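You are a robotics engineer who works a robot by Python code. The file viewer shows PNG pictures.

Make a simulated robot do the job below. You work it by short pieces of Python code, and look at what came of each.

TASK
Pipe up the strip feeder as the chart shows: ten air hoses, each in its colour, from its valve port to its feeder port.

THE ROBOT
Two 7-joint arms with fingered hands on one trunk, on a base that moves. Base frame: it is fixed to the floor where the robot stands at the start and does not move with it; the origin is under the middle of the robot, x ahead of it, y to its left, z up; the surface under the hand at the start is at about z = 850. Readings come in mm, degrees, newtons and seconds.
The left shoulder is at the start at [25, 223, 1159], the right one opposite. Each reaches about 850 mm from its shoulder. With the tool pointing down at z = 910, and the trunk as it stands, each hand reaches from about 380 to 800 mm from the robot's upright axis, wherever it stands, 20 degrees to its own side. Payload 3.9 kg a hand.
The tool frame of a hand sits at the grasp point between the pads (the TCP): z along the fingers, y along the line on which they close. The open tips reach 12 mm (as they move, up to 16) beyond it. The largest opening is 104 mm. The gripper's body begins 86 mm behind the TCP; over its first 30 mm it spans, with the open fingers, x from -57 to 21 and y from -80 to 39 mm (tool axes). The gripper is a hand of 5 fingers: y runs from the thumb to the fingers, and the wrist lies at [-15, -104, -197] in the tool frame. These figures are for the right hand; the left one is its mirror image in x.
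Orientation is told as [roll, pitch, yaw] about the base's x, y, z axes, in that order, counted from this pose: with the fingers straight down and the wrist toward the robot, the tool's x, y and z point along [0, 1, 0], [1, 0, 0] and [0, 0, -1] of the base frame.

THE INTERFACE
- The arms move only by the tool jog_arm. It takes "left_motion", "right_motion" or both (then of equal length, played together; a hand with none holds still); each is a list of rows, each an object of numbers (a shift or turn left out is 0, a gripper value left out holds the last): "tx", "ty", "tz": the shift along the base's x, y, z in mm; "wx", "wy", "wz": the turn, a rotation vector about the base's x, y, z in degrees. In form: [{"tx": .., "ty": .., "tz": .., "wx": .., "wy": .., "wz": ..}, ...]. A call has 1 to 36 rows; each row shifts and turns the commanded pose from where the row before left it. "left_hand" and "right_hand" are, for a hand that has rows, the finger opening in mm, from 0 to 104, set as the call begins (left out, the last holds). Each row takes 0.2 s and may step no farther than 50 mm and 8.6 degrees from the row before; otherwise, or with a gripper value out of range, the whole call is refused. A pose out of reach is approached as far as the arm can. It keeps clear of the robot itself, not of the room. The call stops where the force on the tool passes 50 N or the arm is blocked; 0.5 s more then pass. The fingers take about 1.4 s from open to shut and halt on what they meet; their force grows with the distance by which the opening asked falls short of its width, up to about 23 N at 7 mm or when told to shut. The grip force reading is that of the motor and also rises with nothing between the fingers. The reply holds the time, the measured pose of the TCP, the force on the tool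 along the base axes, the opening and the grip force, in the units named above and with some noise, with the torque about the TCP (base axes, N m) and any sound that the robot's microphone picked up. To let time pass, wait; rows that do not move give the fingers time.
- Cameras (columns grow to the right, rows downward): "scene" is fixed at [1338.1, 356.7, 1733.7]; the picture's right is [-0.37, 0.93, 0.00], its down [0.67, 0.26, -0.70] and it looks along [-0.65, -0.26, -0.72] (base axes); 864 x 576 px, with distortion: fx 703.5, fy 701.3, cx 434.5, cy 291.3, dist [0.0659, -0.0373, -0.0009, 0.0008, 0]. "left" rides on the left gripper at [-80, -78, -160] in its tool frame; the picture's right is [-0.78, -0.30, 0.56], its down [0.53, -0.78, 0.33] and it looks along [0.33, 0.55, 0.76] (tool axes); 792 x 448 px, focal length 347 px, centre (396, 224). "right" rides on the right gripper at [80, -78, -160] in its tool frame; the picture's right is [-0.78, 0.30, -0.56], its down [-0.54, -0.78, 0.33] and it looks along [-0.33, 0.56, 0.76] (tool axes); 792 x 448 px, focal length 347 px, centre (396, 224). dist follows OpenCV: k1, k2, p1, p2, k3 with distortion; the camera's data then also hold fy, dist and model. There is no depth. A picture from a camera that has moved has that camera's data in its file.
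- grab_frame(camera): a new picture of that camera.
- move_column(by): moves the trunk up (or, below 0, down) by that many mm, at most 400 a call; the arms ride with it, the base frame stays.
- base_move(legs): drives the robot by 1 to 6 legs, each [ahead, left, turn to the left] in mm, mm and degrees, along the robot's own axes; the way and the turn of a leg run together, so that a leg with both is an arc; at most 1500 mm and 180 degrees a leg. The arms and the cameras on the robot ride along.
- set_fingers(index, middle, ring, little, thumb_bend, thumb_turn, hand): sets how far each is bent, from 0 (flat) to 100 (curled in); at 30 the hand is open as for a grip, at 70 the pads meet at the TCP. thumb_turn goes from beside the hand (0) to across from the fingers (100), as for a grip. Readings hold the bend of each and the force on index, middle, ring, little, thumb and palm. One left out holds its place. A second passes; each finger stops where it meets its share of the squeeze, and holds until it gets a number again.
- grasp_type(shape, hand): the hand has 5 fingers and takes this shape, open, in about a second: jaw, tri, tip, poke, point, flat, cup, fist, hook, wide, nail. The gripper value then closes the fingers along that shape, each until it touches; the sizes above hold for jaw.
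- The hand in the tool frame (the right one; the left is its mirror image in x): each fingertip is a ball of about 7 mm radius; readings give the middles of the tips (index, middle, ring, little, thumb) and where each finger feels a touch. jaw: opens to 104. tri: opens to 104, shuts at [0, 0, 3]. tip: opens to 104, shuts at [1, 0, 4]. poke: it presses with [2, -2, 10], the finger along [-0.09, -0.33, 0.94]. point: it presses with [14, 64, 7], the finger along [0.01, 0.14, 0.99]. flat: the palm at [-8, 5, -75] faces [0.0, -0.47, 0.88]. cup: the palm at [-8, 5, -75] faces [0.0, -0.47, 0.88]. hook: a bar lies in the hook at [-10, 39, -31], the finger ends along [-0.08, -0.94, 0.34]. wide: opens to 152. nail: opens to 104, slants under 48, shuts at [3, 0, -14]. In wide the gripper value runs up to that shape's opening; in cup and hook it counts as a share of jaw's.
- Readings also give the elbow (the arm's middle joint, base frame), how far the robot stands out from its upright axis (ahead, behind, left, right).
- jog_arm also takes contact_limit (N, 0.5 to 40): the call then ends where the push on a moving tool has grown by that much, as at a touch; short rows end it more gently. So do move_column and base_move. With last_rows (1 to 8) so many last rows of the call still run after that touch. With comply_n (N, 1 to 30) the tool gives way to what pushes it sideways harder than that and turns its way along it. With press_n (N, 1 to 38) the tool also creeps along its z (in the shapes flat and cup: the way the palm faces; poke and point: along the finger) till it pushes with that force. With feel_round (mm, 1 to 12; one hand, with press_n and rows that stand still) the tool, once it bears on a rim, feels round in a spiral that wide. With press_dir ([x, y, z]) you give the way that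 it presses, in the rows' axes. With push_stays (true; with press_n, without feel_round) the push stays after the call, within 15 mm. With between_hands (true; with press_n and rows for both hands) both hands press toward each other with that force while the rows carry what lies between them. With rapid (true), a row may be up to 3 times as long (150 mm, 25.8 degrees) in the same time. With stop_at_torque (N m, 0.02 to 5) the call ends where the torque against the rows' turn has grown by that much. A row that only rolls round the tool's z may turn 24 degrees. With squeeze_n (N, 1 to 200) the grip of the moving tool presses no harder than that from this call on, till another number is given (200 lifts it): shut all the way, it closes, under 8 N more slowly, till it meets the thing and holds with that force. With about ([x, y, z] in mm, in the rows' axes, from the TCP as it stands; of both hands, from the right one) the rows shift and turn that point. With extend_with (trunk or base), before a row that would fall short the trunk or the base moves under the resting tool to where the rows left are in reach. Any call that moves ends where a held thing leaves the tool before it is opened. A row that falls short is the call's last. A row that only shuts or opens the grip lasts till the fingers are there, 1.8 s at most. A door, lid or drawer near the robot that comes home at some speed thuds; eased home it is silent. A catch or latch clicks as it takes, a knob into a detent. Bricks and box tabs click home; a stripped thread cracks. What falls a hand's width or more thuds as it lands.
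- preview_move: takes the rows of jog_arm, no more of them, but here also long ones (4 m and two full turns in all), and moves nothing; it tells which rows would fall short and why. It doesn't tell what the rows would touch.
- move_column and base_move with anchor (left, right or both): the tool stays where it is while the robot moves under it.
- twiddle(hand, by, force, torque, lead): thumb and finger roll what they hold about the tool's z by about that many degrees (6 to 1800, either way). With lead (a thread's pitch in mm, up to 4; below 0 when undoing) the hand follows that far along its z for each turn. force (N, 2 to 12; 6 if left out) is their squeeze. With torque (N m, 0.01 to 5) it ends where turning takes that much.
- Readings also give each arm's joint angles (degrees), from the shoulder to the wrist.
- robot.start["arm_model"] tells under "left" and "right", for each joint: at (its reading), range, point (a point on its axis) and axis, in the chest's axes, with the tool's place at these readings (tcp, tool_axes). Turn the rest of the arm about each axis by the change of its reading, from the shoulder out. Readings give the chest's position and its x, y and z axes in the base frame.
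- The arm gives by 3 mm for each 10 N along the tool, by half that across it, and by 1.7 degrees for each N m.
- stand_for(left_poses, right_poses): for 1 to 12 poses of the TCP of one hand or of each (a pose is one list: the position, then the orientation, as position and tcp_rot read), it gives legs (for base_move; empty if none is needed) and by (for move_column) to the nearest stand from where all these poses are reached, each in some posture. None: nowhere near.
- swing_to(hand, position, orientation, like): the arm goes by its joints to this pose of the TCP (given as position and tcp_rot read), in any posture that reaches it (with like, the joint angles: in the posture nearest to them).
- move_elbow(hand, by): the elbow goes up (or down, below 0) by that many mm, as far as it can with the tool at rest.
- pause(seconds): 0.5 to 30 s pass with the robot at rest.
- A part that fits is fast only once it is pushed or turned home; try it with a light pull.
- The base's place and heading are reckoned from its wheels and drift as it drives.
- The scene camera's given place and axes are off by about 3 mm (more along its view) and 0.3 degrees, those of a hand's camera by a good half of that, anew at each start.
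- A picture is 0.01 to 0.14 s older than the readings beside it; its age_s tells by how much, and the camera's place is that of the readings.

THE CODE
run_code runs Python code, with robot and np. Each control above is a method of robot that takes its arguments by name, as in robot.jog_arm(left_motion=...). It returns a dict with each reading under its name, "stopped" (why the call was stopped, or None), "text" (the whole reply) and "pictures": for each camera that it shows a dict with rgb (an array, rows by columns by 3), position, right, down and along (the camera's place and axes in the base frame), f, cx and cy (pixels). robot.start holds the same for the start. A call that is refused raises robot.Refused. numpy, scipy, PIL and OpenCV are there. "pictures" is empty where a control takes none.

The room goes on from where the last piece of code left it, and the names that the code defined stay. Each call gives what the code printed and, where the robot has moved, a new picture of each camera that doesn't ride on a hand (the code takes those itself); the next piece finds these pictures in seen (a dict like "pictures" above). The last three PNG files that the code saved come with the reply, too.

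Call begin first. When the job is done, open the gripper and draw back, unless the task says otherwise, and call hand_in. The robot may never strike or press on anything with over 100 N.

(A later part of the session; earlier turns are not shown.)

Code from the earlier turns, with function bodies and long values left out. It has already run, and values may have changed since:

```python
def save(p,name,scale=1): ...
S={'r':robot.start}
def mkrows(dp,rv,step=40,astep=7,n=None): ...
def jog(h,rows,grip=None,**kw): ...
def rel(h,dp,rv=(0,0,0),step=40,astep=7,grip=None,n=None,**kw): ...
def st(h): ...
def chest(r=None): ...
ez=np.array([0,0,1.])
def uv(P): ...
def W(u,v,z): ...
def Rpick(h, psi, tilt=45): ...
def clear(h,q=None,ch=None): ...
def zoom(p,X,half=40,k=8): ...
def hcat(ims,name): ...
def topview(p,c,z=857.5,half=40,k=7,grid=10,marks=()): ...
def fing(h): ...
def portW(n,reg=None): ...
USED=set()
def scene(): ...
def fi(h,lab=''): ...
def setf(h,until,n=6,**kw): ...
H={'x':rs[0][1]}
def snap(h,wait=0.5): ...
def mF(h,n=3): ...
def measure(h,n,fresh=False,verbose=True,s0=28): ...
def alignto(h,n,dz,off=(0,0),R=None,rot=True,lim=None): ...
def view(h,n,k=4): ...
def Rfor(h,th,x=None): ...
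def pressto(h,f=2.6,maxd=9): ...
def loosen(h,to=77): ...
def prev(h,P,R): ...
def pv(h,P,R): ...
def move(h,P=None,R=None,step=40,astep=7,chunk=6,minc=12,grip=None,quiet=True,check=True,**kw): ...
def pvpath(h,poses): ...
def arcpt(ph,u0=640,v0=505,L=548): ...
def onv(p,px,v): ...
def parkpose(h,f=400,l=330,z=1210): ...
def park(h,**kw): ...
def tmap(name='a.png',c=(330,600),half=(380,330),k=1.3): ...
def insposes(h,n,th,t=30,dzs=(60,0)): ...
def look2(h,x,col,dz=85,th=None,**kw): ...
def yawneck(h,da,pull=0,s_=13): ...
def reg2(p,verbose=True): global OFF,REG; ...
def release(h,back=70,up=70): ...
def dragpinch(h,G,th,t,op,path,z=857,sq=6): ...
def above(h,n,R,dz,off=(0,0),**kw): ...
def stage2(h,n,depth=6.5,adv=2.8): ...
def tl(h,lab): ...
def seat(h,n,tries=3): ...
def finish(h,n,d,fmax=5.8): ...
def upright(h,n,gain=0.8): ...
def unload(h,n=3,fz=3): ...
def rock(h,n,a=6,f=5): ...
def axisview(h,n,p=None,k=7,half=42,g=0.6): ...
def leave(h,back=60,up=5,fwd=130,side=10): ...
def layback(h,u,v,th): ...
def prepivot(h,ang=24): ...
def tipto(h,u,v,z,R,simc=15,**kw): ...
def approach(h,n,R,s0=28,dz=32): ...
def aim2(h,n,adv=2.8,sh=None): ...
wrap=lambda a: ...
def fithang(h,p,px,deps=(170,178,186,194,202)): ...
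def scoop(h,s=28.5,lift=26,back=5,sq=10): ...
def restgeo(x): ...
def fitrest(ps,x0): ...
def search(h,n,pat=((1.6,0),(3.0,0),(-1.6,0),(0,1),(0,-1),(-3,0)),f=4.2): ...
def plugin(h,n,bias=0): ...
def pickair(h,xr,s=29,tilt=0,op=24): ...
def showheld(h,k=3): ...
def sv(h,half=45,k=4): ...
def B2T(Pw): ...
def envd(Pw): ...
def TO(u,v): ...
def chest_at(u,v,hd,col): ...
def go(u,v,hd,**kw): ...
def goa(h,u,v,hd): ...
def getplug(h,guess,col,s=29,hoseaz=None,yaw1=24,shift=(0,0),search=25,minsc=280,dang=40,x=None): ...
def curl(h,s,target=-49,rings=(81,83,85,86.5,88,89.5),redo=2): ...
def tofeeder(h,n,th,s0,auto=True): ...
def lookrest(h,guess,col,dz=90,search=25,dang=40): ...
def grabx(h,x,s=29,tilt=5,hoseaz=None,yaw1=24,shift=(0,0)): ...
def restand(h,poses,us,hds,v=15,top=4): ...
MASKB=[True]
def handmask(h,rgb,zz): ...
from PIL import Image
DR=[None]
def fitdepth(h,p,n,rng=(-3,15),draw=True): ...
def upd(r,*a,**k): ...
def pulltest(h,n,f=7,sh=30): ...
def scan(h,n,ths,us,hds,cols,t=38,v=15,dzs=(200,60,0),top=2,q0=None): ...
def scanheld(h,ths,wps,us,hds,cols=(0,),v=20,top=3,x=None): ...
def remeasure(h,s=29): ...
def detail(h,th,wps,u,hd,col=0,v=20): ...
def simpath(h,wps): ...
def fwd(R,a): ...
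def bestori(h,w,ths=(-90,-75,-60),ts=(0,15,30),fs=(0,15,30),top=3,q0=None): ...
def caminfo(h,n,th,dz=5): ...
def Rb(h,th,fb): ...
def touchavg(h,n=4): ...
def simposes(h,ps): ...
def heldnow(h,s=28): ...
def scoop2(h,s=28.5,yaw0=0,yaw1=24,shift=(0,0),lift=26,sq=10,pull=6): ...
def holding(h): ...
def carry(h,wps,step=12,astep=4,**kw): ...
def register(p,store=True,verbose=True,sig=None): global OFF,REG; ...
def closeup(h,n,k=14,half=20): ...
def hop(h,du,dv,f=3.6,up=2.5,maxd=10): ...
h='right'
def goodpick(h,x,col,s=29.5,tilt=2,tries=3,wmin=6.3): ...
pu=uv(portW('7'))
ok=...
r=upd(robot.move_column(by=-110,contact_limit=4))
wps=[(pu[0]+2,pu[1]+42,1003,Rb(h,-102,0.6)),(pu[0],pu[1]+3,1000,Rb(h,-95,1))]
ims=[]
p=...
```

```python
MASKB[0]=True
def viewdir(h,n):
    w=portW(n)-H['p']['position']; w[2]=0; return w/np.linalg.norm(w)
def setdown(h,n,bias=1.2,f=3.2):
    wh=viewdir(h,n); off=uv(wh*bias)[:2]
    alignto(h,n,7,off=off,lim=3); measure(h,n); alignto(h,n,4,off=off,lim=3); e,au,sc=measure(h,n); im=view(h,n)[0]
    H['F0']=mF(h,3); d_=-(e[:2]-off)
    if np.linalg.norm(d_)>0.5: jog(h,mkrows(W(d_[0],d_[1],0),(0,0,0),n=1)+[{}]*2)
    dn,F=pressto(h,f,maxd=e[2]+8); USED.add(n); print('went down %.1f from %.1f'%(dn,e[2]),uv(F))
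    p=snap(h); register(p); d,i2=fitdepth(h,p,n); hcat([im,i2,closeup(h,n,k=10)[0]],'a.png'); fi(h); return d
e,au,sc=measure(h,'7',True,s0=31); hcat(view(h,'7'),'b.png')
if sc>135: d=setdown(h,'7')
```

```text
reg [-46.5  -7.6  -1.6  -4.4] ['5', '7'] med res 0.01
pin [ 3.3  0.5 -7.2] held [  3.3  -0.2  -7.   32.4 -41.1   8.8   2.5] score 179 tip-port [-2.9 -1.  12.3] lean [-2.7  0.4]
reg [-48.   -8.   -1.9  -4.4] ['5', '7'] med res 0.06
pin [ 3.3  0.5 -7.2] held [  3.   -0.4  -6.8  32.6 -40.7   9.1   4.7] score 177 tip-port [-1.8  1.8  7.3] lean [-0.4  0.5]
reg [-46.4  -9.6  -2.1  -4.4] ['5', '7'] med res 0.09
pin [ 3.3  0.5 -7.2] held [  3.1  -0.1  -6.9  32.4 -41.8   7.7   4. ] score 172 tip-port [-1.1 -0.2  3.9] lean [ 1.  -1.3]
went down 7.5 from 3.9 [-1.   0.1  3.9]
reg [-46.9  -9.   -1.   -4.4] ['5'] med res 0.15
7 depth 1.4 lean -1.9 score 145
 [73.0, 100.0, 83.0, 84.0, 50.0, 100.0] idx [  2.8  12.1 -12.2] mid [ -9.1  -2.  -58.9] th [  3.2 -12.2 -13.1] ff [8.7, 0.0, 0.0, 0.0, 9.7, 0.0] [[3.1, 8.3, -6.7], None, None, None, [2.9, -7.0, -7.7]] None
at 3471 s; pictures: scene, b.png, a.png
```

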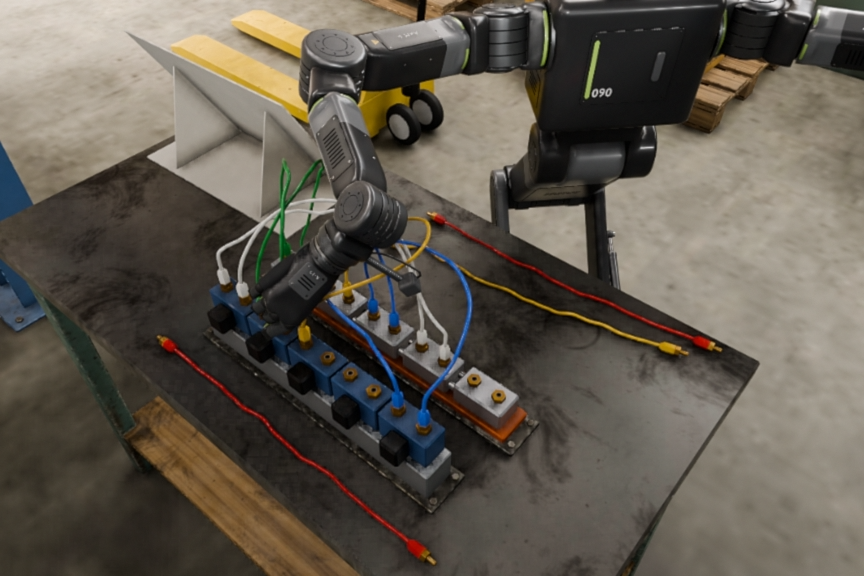

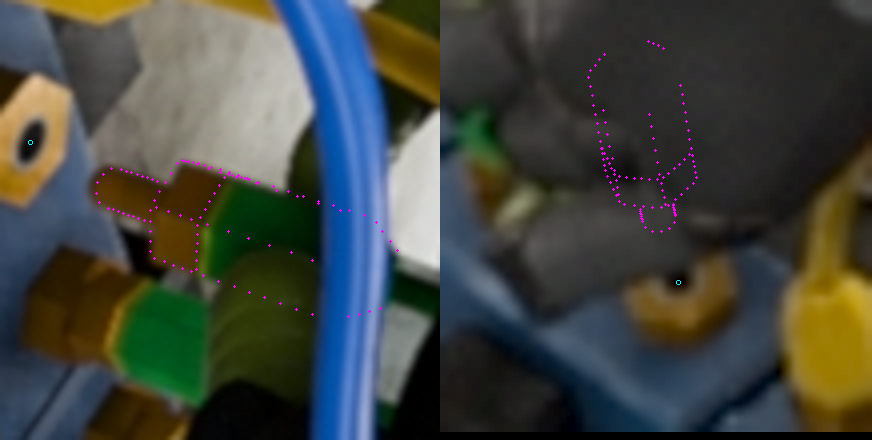

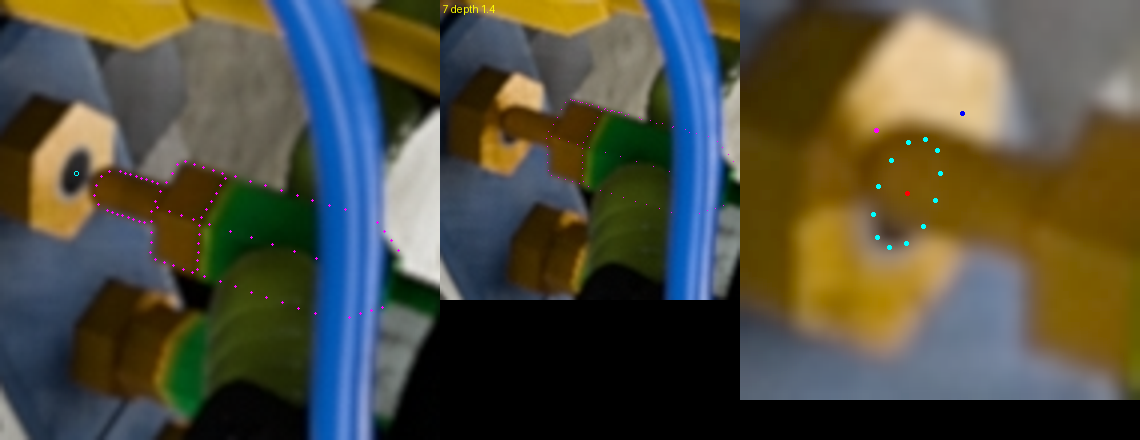

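```python
hop(h,-2.0,-0.4,f=3.4); p=snap(h); register(p); d,i2=fitdepth(h,p,'7'); hcat([i2,closeup(h,'7',k=10)[0]],'a.png'); fi(h)
```

```text
down 3.5 [-0.3  1.6  4.5]
reg [-46.6  -8.4  -0.7  -4.4] ['5'] med res 0.07
7 depth 2.2 lean 2.7 score 145
 [73.0, 100.0, 83.0, 84.0, 50.0, 100.0] idx [  2.8  12.1 -12.2] mid [ -9.1  -2.  -58.9] th [  5.3 -11.8 -12.8] ff [9.5, 0.0, 0.1, 0.1, 9.0, 0.0] [[3.7, 7.7, -6.1], None, None, None, [3.0, -6.9, -7.7]] None
at 3477 s; pictures: scene, a.png
```

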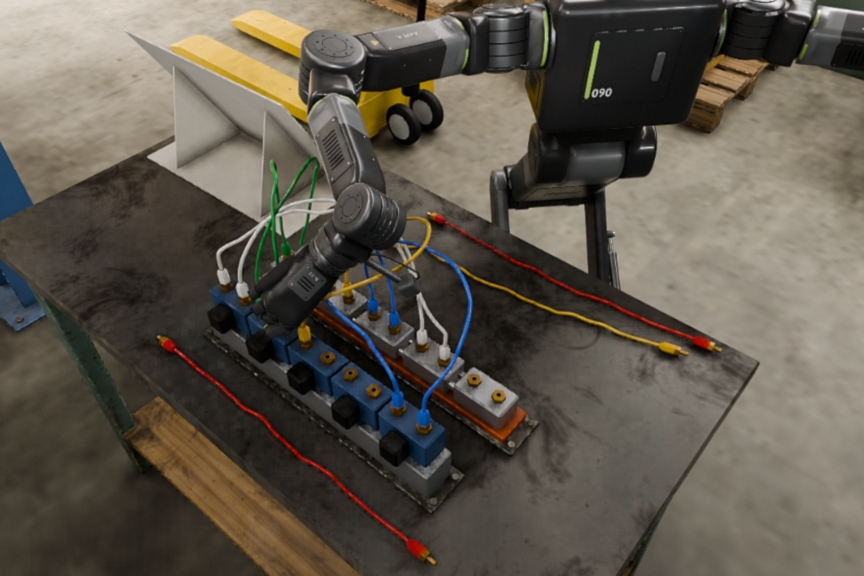

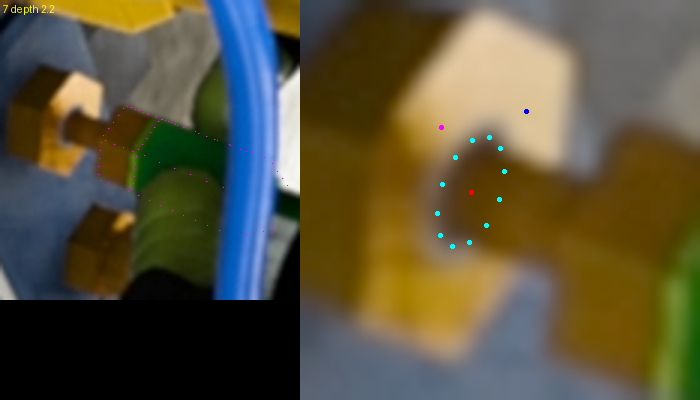

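```python
def workin(h,n,steps=4,fz=4.5):
    F=mF(h,3)-H['F0']
    for i in range(steps):
        d_=np.r_[np.clip(F[:2]*0.7,-1.2,1.2),np.clip((F[2]-fz)*0.6,-1.2,0.3)]
        r=jog(h,mkrows(d_,(0,0,0),n=1)+[{}]*3); F=np.array(r[h+'_mean force'])-H['F0']; print('  ',uv(F),r[h+'_finger forces'][0],r[h+'_finger forces'][4])
        if r['stopped']: break
    p=snap(h); register(p,verbose=False); d,i2=fitdepth(h,p,n); hcat([i2,axisview(h,n,p,k=4)],'a.png'); return d
d=workin(h,'7')
```

```text
[-0.3  1.   4.5] 9.0 9.3
   [-0.3  0.2  4.6] 8.8 9.5
   [ 0.2 -0.2  3.1] 8.4 9.5
   [ 0.4 -0.   2.8] 8.4 9.6
7 depth 2.4 lean 2.7 score 142
at 3482 s; pictures: scene, a.png
```

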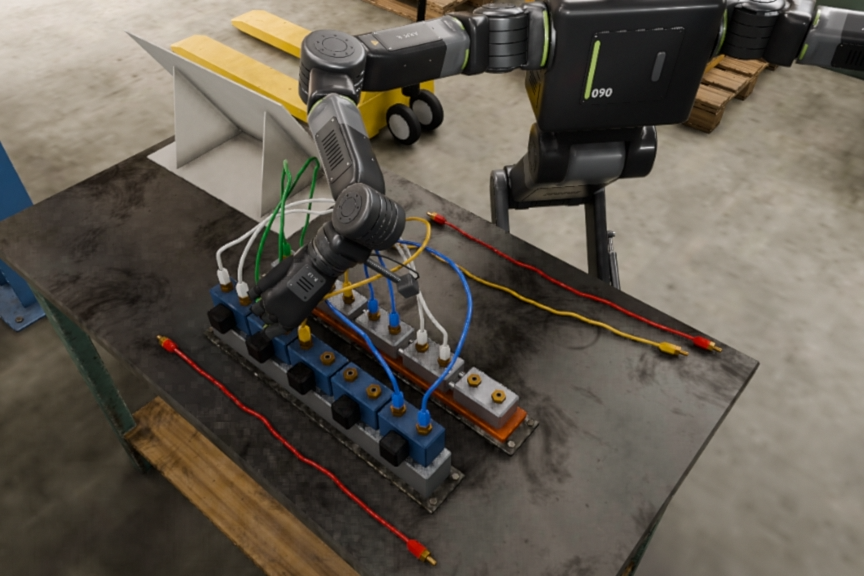

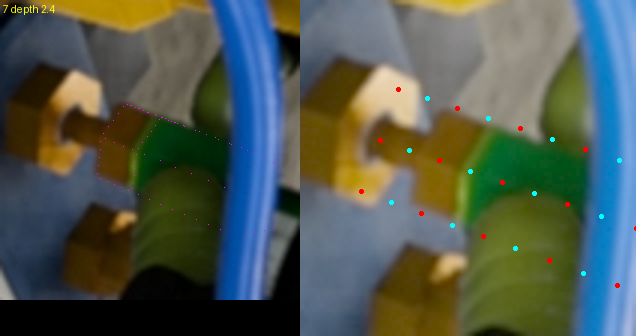

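```python
e,au,sc=measure(h,'7',True,s0=32); hcat(view(h,'7',k=6)[:1]+[closeup(h,'7',k=10,half=30)[0]],'a.png')
P,R=H['p']['tool']; print('pinch rel port',uv(P+R@H['pin']-portW('7')))
```

```text
reg [-47.2 -10.2  -1.3  -4.4] ['5'] med res 0.00
pin [ 2.9  0.3 -6.8] held [  2.6  -1.   -6.3  32.1 -34.6  13.4   7. ] score 159 tip-port [-7.4  4.3 -6.5] lean [-5.7  4.8]
pinch rel port [-3.4  2.8 25.4]
at 3484 s; pictures: scene, a.png
```

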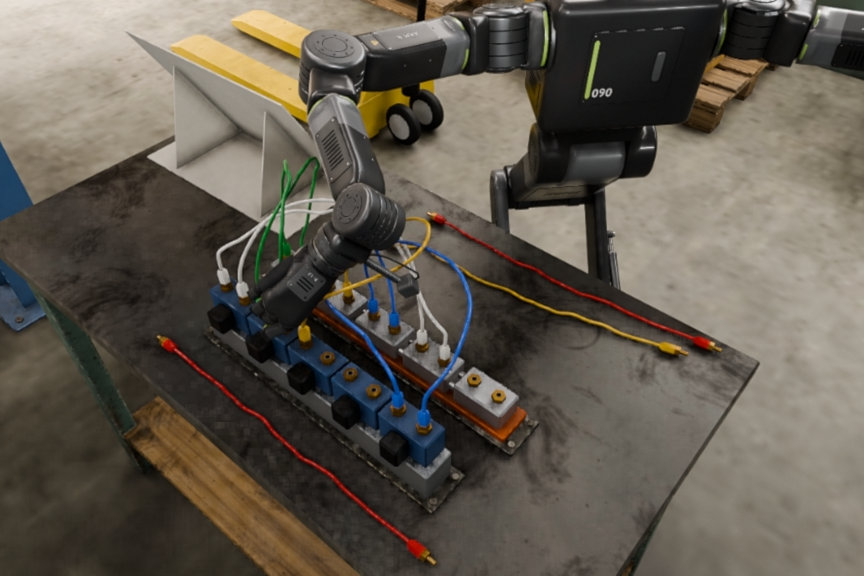

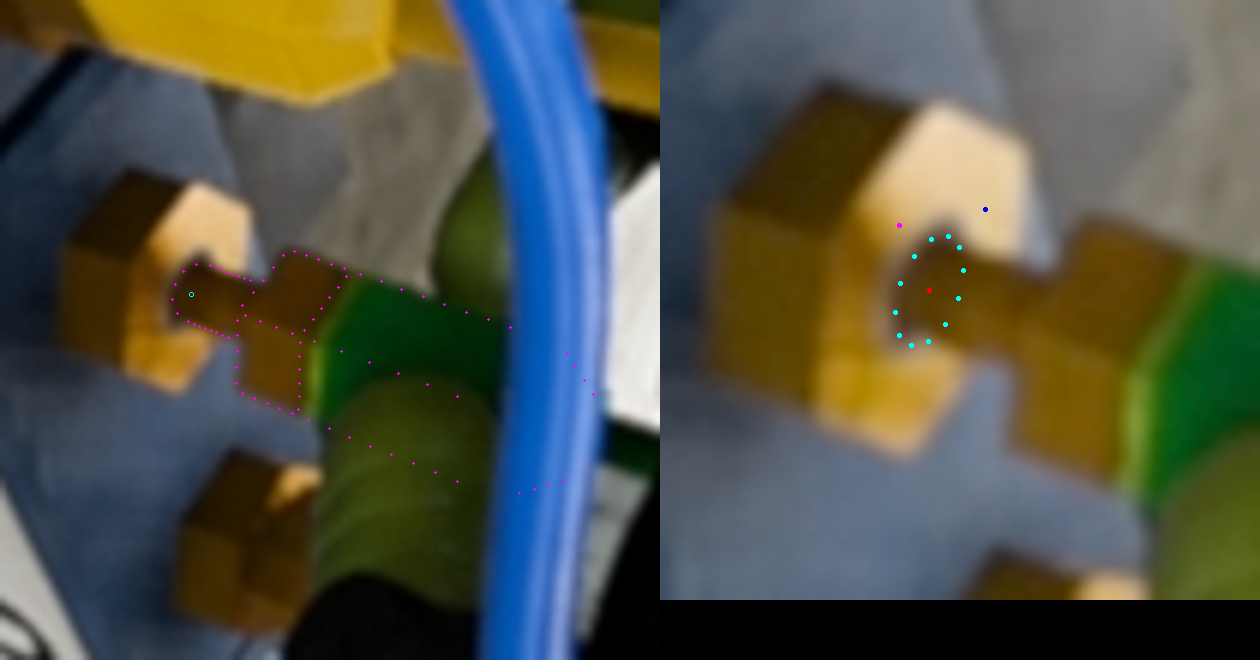

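```python
wh=viewdir(h,'7'); l=np.cross(ez,wh)
for d_ in (-ez*1.5,wh*1.2-ez*0.3,-wh*2.4,wh*1.2-ez*0.5):
    r=jog(h,mkrows(d_,(0,0,0),n=1)+[{}]*3); F=np.array(r[h+'_mean force'])-H['F0']; print(np.round([F@wh,F@l,F[2]],1),r[h+'_finger forces'][0],r[h+'_finger forces'][4])
    if r['stopped'] or F[2]>7: break
p=snap(h); register(p); d,i2=fitdepth(h,p,'7'); hcat([i2,closeup(h,'7',k=10,half=30)[0]],'a.png'); fi(h)
```

```text
[0.  0.  6.1] 8.9 9.9
[-0.8 -0.2  5.6] 8.4 10.2
[ 0.4 -0.2  5.1] 7.9 8.9
[-0.9  0.2  3.8] 8.0 9.0
reg [-47.4  -9.4  -0.5  -4.4] ['5'] med res 0.08
7 depth 3.2 lean 0.9 score 136
 [74.0, 100.0, 83.0, 84.0, 50.0, 100.0] idx [  2.8  12.1 -12.2] mid [ -9.1  -2.  -58.9] th [  3.8 -12.3 -12.8] ff [8.0, 0.1, 0.1, 0.1, 9.0, 0.0] [[1.3, 7.4, -6.2], None, None, None, [2.6, -6.8, -8.8]] None
at 3489 s; pictures: scene, a.png
```

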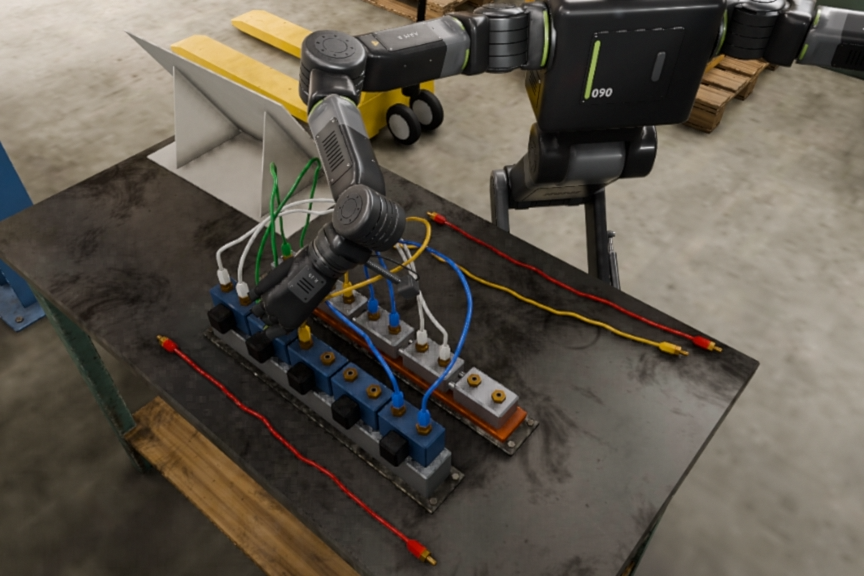

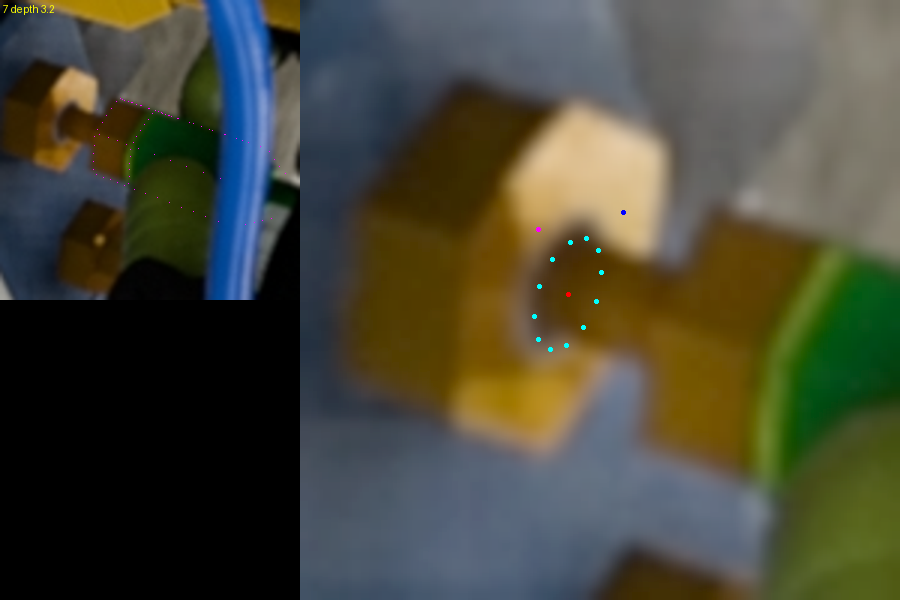

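```python
for d_ in (-ez*1.2-wh*0.6,wh*1.2-ez*0.3,-wh*2.2-ez*0.3,wh*1.1+l*0.8-ez*0.4,-l*1.6,l*0.8-ez*0.3):
    r=jog(h,mkrows(d_,(0,0,0),n=1)+[{}]*3); F=np.array(r[h+'_mean force'])-H['F0']; print(np.round([F@wh,F@l,F[2]],1),r[h+'_finger forces'][0],r[h+'_finger forces'][4])
    if r['stopped'] or F[2]>7.5: break
p=snap(h); register(p); d,i2=fitdepth(h,p,'7'); hcat([i2,closeup(h,'7',k=10,half=30)[0]],'a.png'); fi(h)
```

```text
[-0.1  0.1  5.9] 8.2 9.4
[-1.3 -0.3  5.9] 8.0 10.1
[-0.1 -0.   6.4] 8.1 10.0
[-0.9 -1.   6. ] 7.8 10.4
[-0.6  0.2  5.9] 8.4 9.9
[-0.6  0.1  5.9] 8.4 9.9
reg [-46.3  -9.2  -0.9  -4.4] ['5'] med res 0.06
7 depth 11.9 lean -0.7 score 129
 [74.0, 100.0, 83.0, 84.0, 50.0, 100.0] idx [  2.8  12.1 -12.2] mid [ -9.1  -2.  -58.9] th [  3.8 -12.3 -12.8] ff [8.3, 0.1, 0.0, 0.0, 9.9, 0.1] [[0.7, 8.0, -6.4], None, None, None, [1.9, -7.4, -8.7]] None
at 3495 s; pictures: scene, a.png
```

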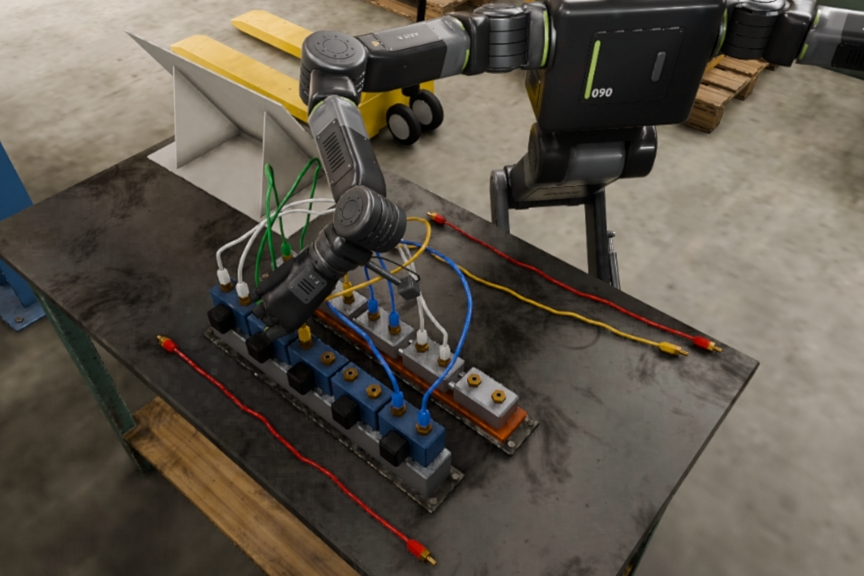

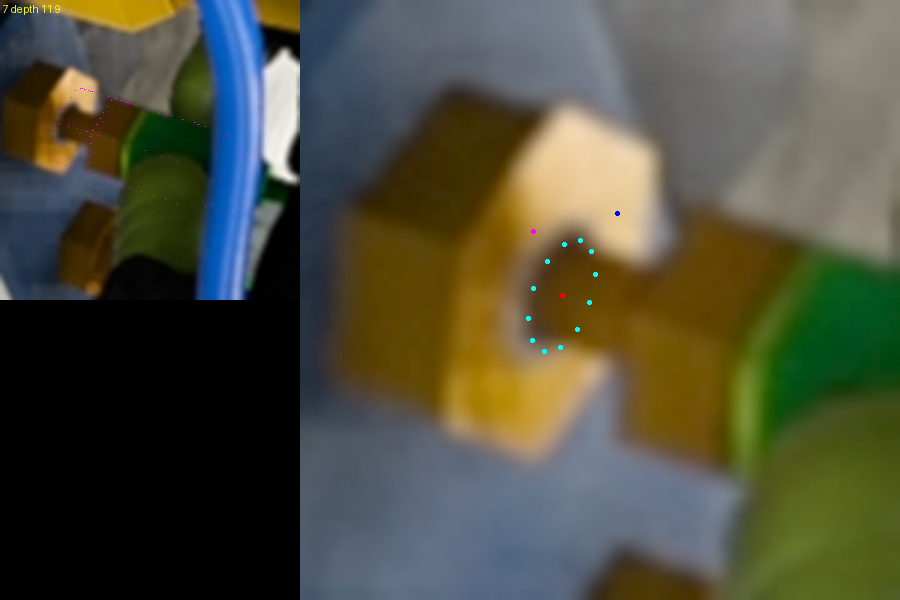

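```python
DR[0]=(1,9)
loosen(h); d2,im=stage2(h,'7',5.7); im.resize((600,600)).save('a.png'); fi(h); save(snap(h),'b.png'); print(clear(h))
```

```text
loosened [74.0, 100.0, 80.0, 81.0, 50.0, 100.0] [-25.4, -10.2, -21.1] [8.4, 0.0, 0.0, 0.1, 9.7, 0.0]
7 depth 6.9 lean 1.6 score 186
pinch error [-0.5  1.2 -1.1]
 [57.0, 100.0, 77.0, 77.0, 53.0, 98.0] idx [ 6.5 24.4  4.1] mid [ -9.1  -2.  -58.9] th [  3.5 -31.4   3.2] ff [0.0, 0.0, 0.1, 0.0, 0.1, 0.1] None None
(68, 'elbow', 'chart')
at 3506 s; pictures: scene, a.png, b.png
```

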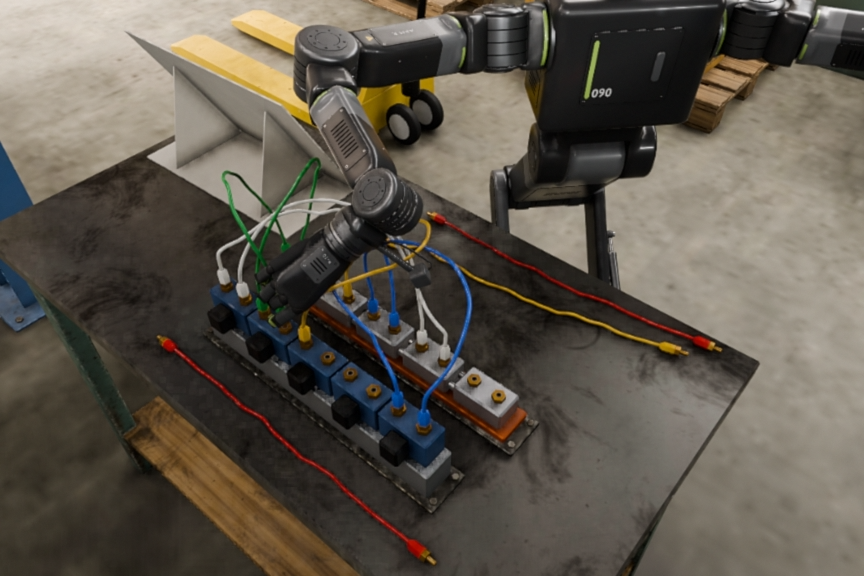

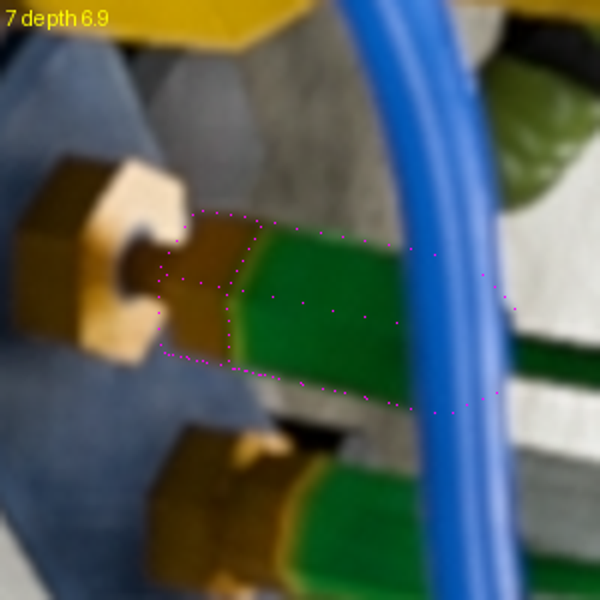

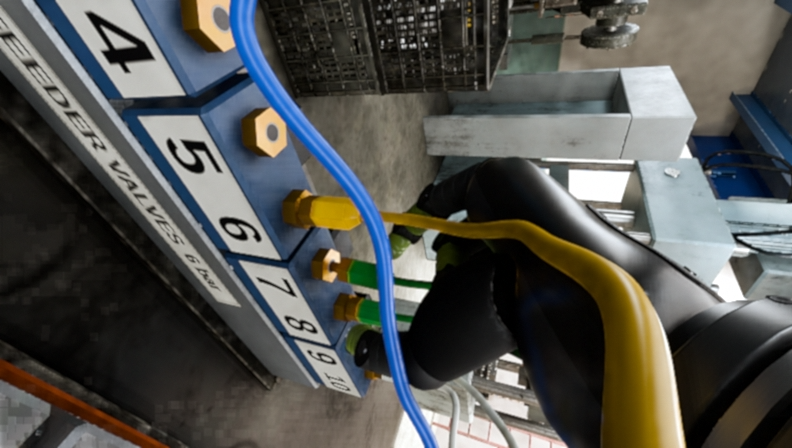

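```python
DR[0]=(4,15); aim2(h,'7',3.0)
ok,d3,im=seat(h,'7'); print(ok,d3); im.resize((600,600)).save('a.png'); fi(h); save(snap(h),'b.png'); DR[0]=None
```

```text
7 depth 6.1 lean 2.6 score 184
pinch error [ 0.5 -1.5 -0.4]
closed 20.6 [10.1, 0.0, 0.1, 0.0, 12.3, 0.0]
   [sound] ['heard: snap']
['heard: snap']
push 8/2 12/1 15/1 13/1 dz -7.7 True
7 depth 15.2 lean 0.1 score 206
True 15.249751171292836
 [56.0, 100.0, 77.0, 77.0, 53.0, 99.0] idx [ 6.2 25.   3.8] mid [ -9.1  -2.  -58.9] th [  3.4 -30.2   2.9] ff [0.0, 0.1, 0.0, 0.0, 0.0, 0.0] None None
at 3519 s; pictures: scene, a.png, b.png
```

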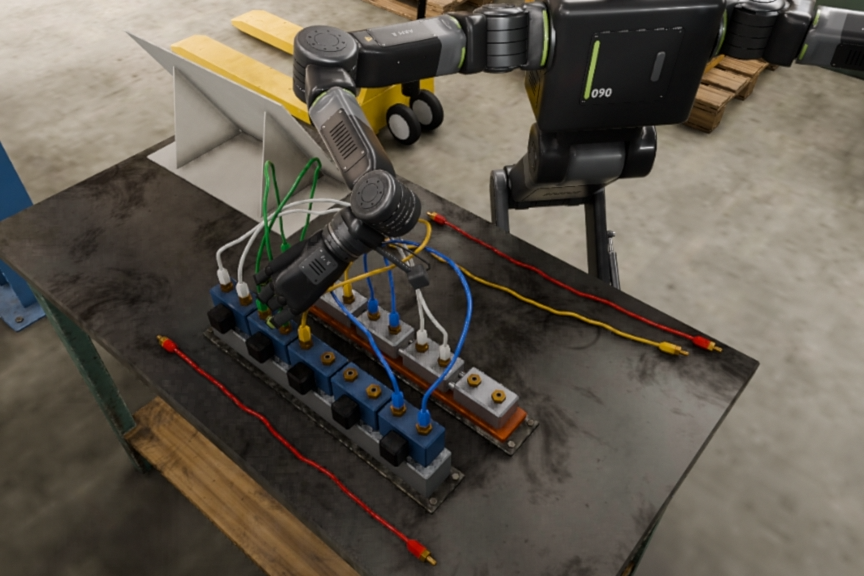

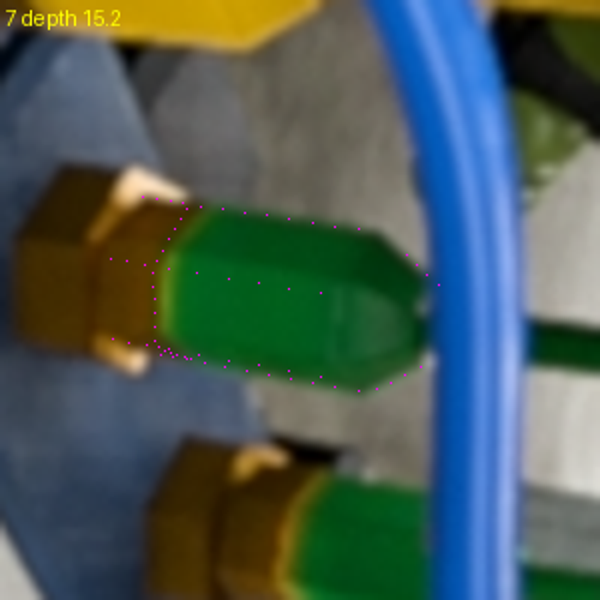

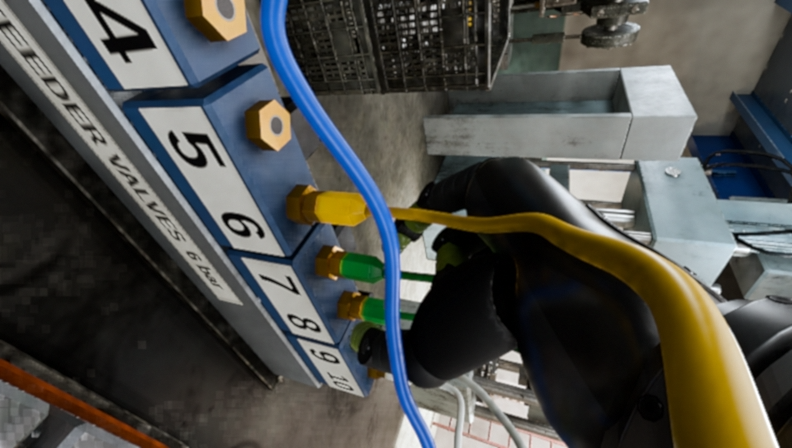

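```python
q=scene(); a1=zoom(q,(385,260),70,5)[0]
rel(h,(0,0,10),step=5); setf(h,lambda f:f[2][1]>22,ring=50,little=50)
r=rel(h,W(18,18,35),step=8,contact_limit=3); q=scene(); a2=zoom(q,(385,250),70,5)[0]; hcat([a1,a2],'a.png'); save(snap(h),'b.png'); st(h)
```

```text
right t 3523.6 pos [780.8, -126.8, 1052.3] rot [-40.9, 0.2, -13.3] F [-0.1, 0.3, 0.3] T [0.0, 0.01, 0.0] w 40.7 gf 0.0 ff [0.0, 0.0, 0.0, 0.0, 0.0, 0.1] q [113.2, 61.3, -112.3, 78.8, -132.3, 91.4, -141.7]
at 3524 s; pictures: scene, a.png, b.png
```

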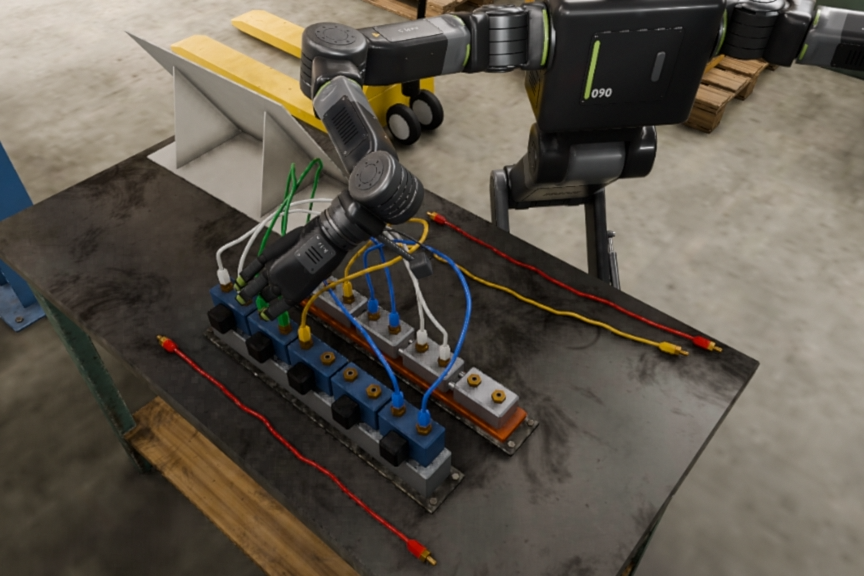

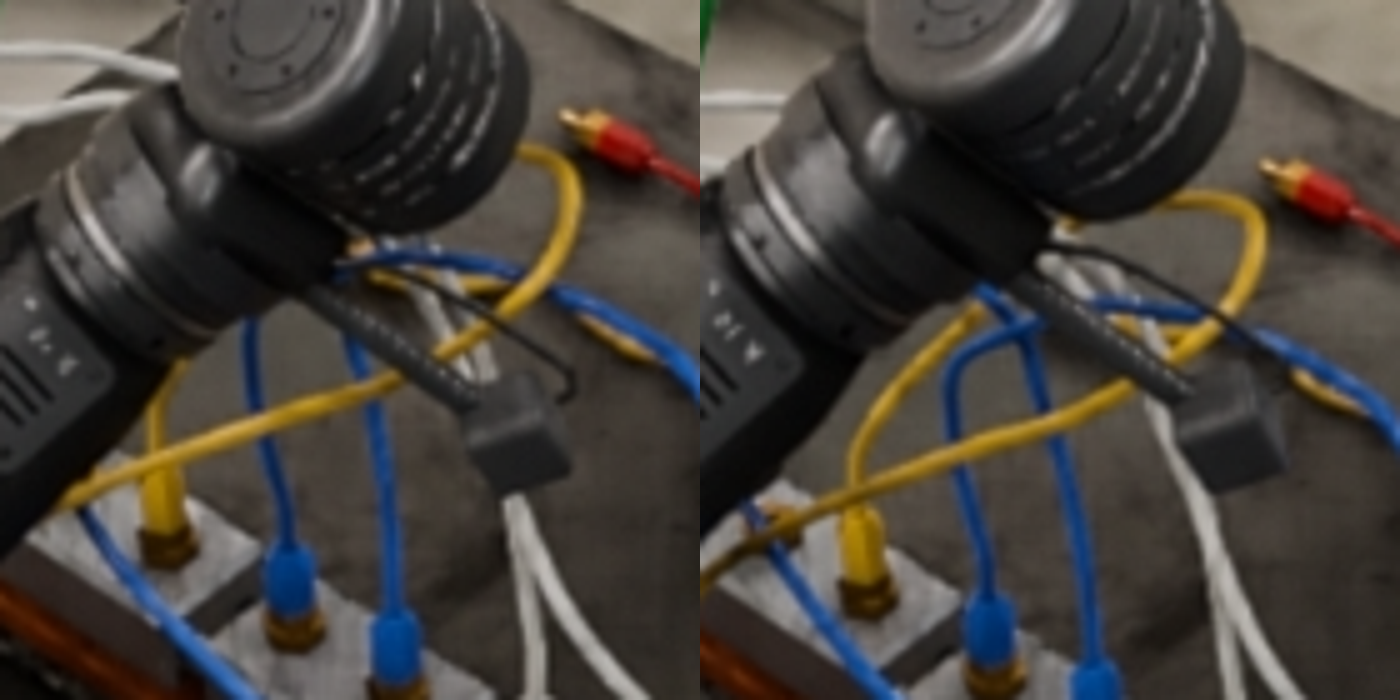

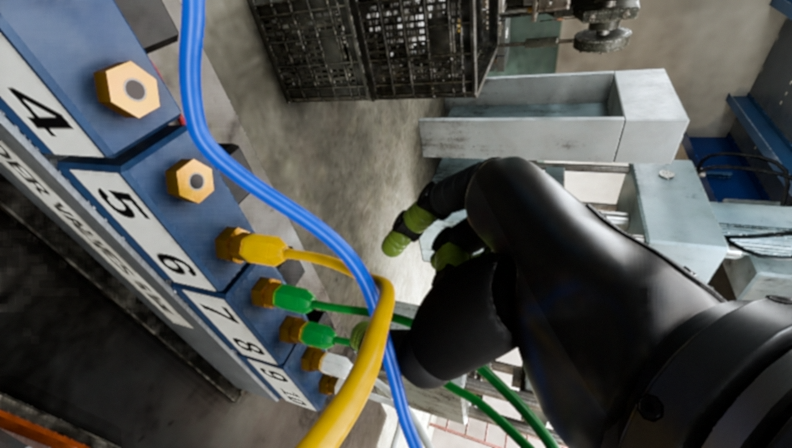

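```python
r=rel(h,W(25,0,55),step=10,contact_limit=3); save(snap(h),'b.png'); r=upd(robot.move_column(by=100,contact_limit=4)); print(r['stopped'])
upd(robot.grasp_type(shape='nail',hand=h)); park(h,z=1400); tmap(c=(300,600),half=(420,330),k=1.2); print(sorted(USED))
```

```text
None
['1', '10', '2', '6', '7', '8', '9', 'C', 'D', 'E', 'F', 'G', 'J', 'K']
at 3539 s; pictures: scene, b.png, a.png
```

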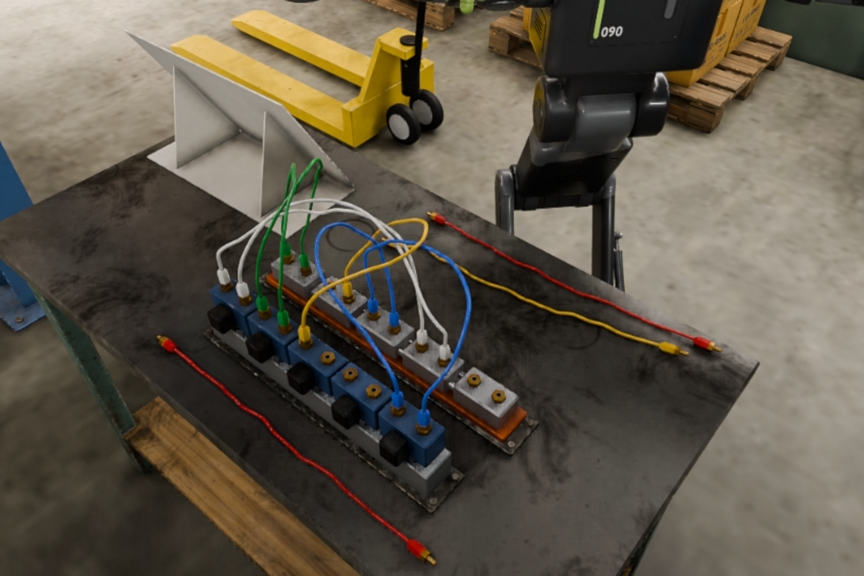

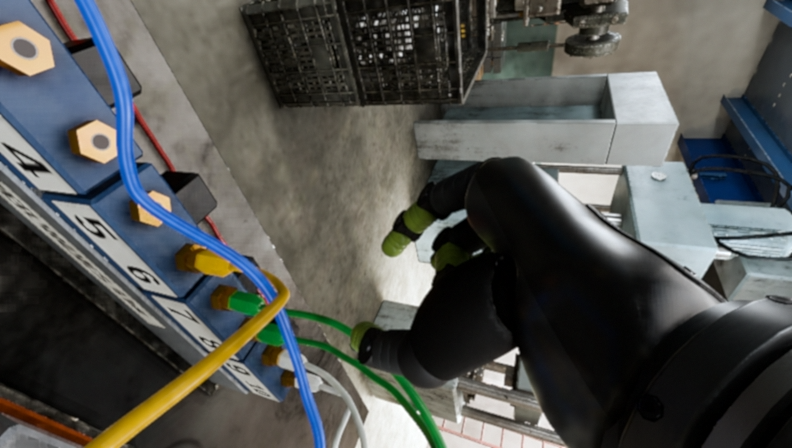

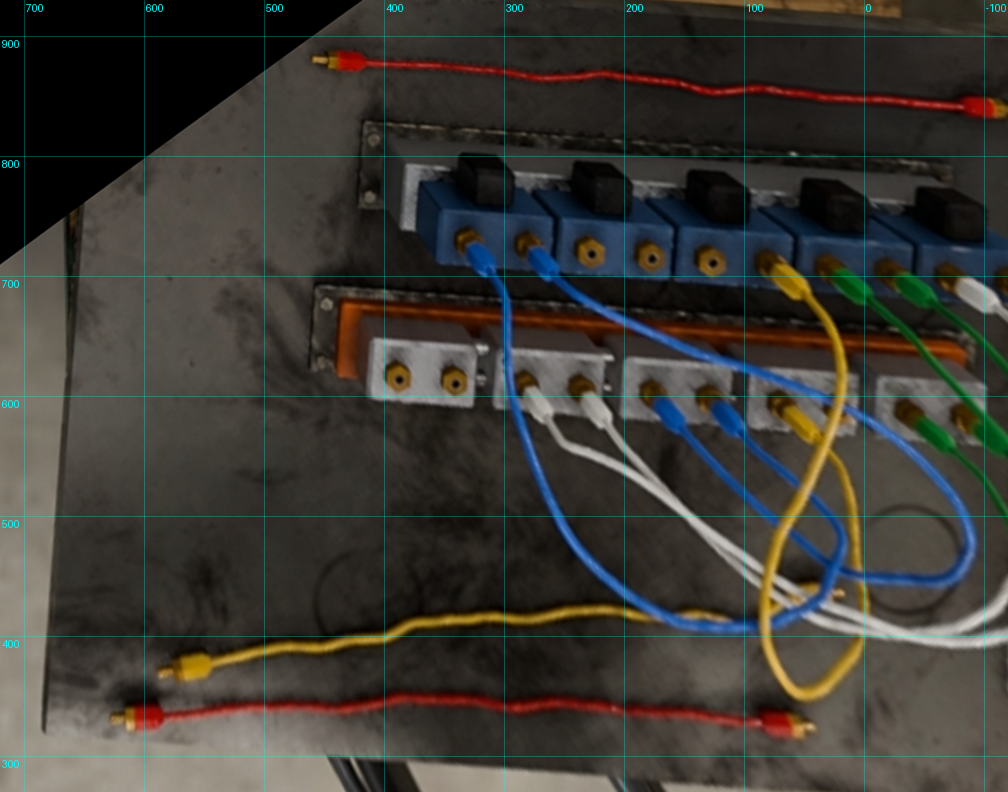

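```python
go(80,5,-5)
r=upd(robot.move_column(by=1055-chest()[0][2])); print(r['stopped'],chest()[0]); print(clear('right'),clear('left')); h='left'; MASKB[0]=False
x,xr=lookrest(h,(24,445,-80),'yellow'); save(S['lastp'],'b.png'); print(clear(h))
```

```text
drive clearance (150, 'right', 'elbow', 'chart') (148, 'right', 'upper', 'chart')
base u,v [236.7  14.6] head -26.8
base u,v [ 89.8 -16.3] head -27.6
None [  31.7   79.9 1049.3]
(218, 'elbow', 'table') (157, 'elbow', 'table')
[(221, [22.0, 446.0, -82.0, -0.0, 43.0]), (221, [24.0, 447.0, -79.0, 12.0, -15.0]), (221, [24.0, 447.0, -79.0, 12.0, 45.0])]
flat [ 22.4 446.3 -80.6] 761 rest [ 22.2 446.  -81.6  -0.   43.4]
(116, 'cam', 'chart')
at 3552 s; pictures: scene, a.png, b.png
```

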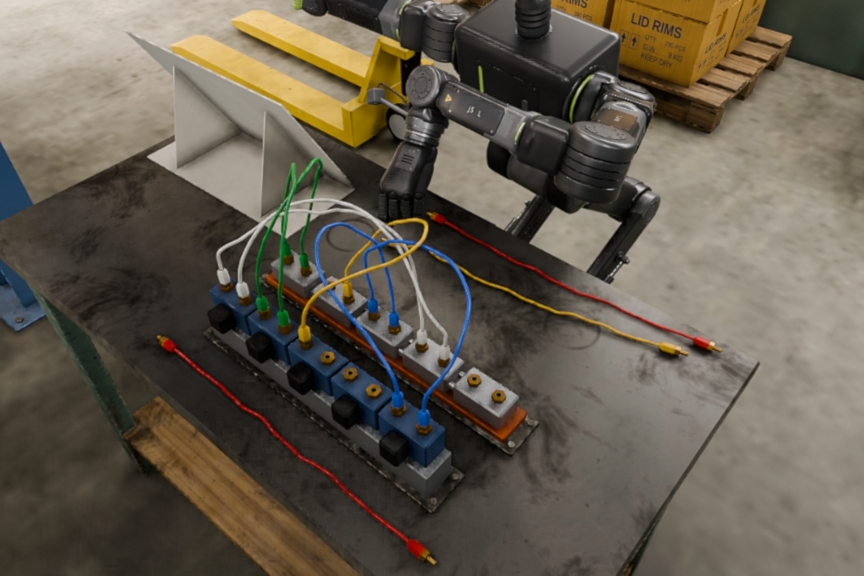

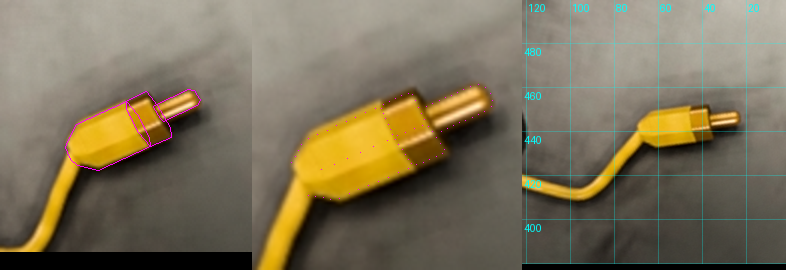

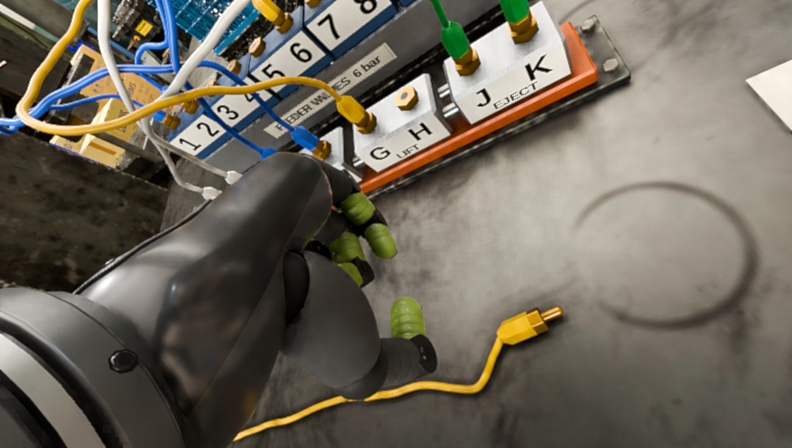

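```python
ok,x=goodpick(h,(23,446.3,-80.5),'yellow',tilt=2)
if ok:
    rel(h,W(-14,-30,0),step=5); rel(h,W(0,-30,0),step=5); fing(h)
    q=scene(); topview(q,(90,400),858,90,4,grid=20).save('a.png'); save(snap(h),'b.png')
```

```text
idx [ -4.5   9.7 -14. ] mid [  9.   -2.4 -57.6] thumb [ -2.7 -12.9 -14.8] touch [[-3.1, 6.8, -12.9], None, None, None, [-3.3, -7.7, -13.7]] ff [19.6, 0.0, 0.0, 0.1, 19.4, 0.0] w 8.1 F [0.0, 0.4, -0.7] pos [ 54.  438.2 852.1]
w 8.1 pin [ -2.8  -0.8 -13.3]
  idx [ -4.5   9.7 -14. ] mid [  8.6  -2.2 -58.7] thumb [ -4.  -12.9 -15.2] touch [[-3.0, 5.7, -13.9], None, None, None, [-3.8, -9.0, -14.7]] ff [20.3, 0.0, 0.1, 0.0, 20.2, 0.0] w 7.7 F [-0.1, -0.7, 0.0] pos [ 39.6 379.9 853.6]
at 3567 s; pictures: scene, a.png, b.png
```

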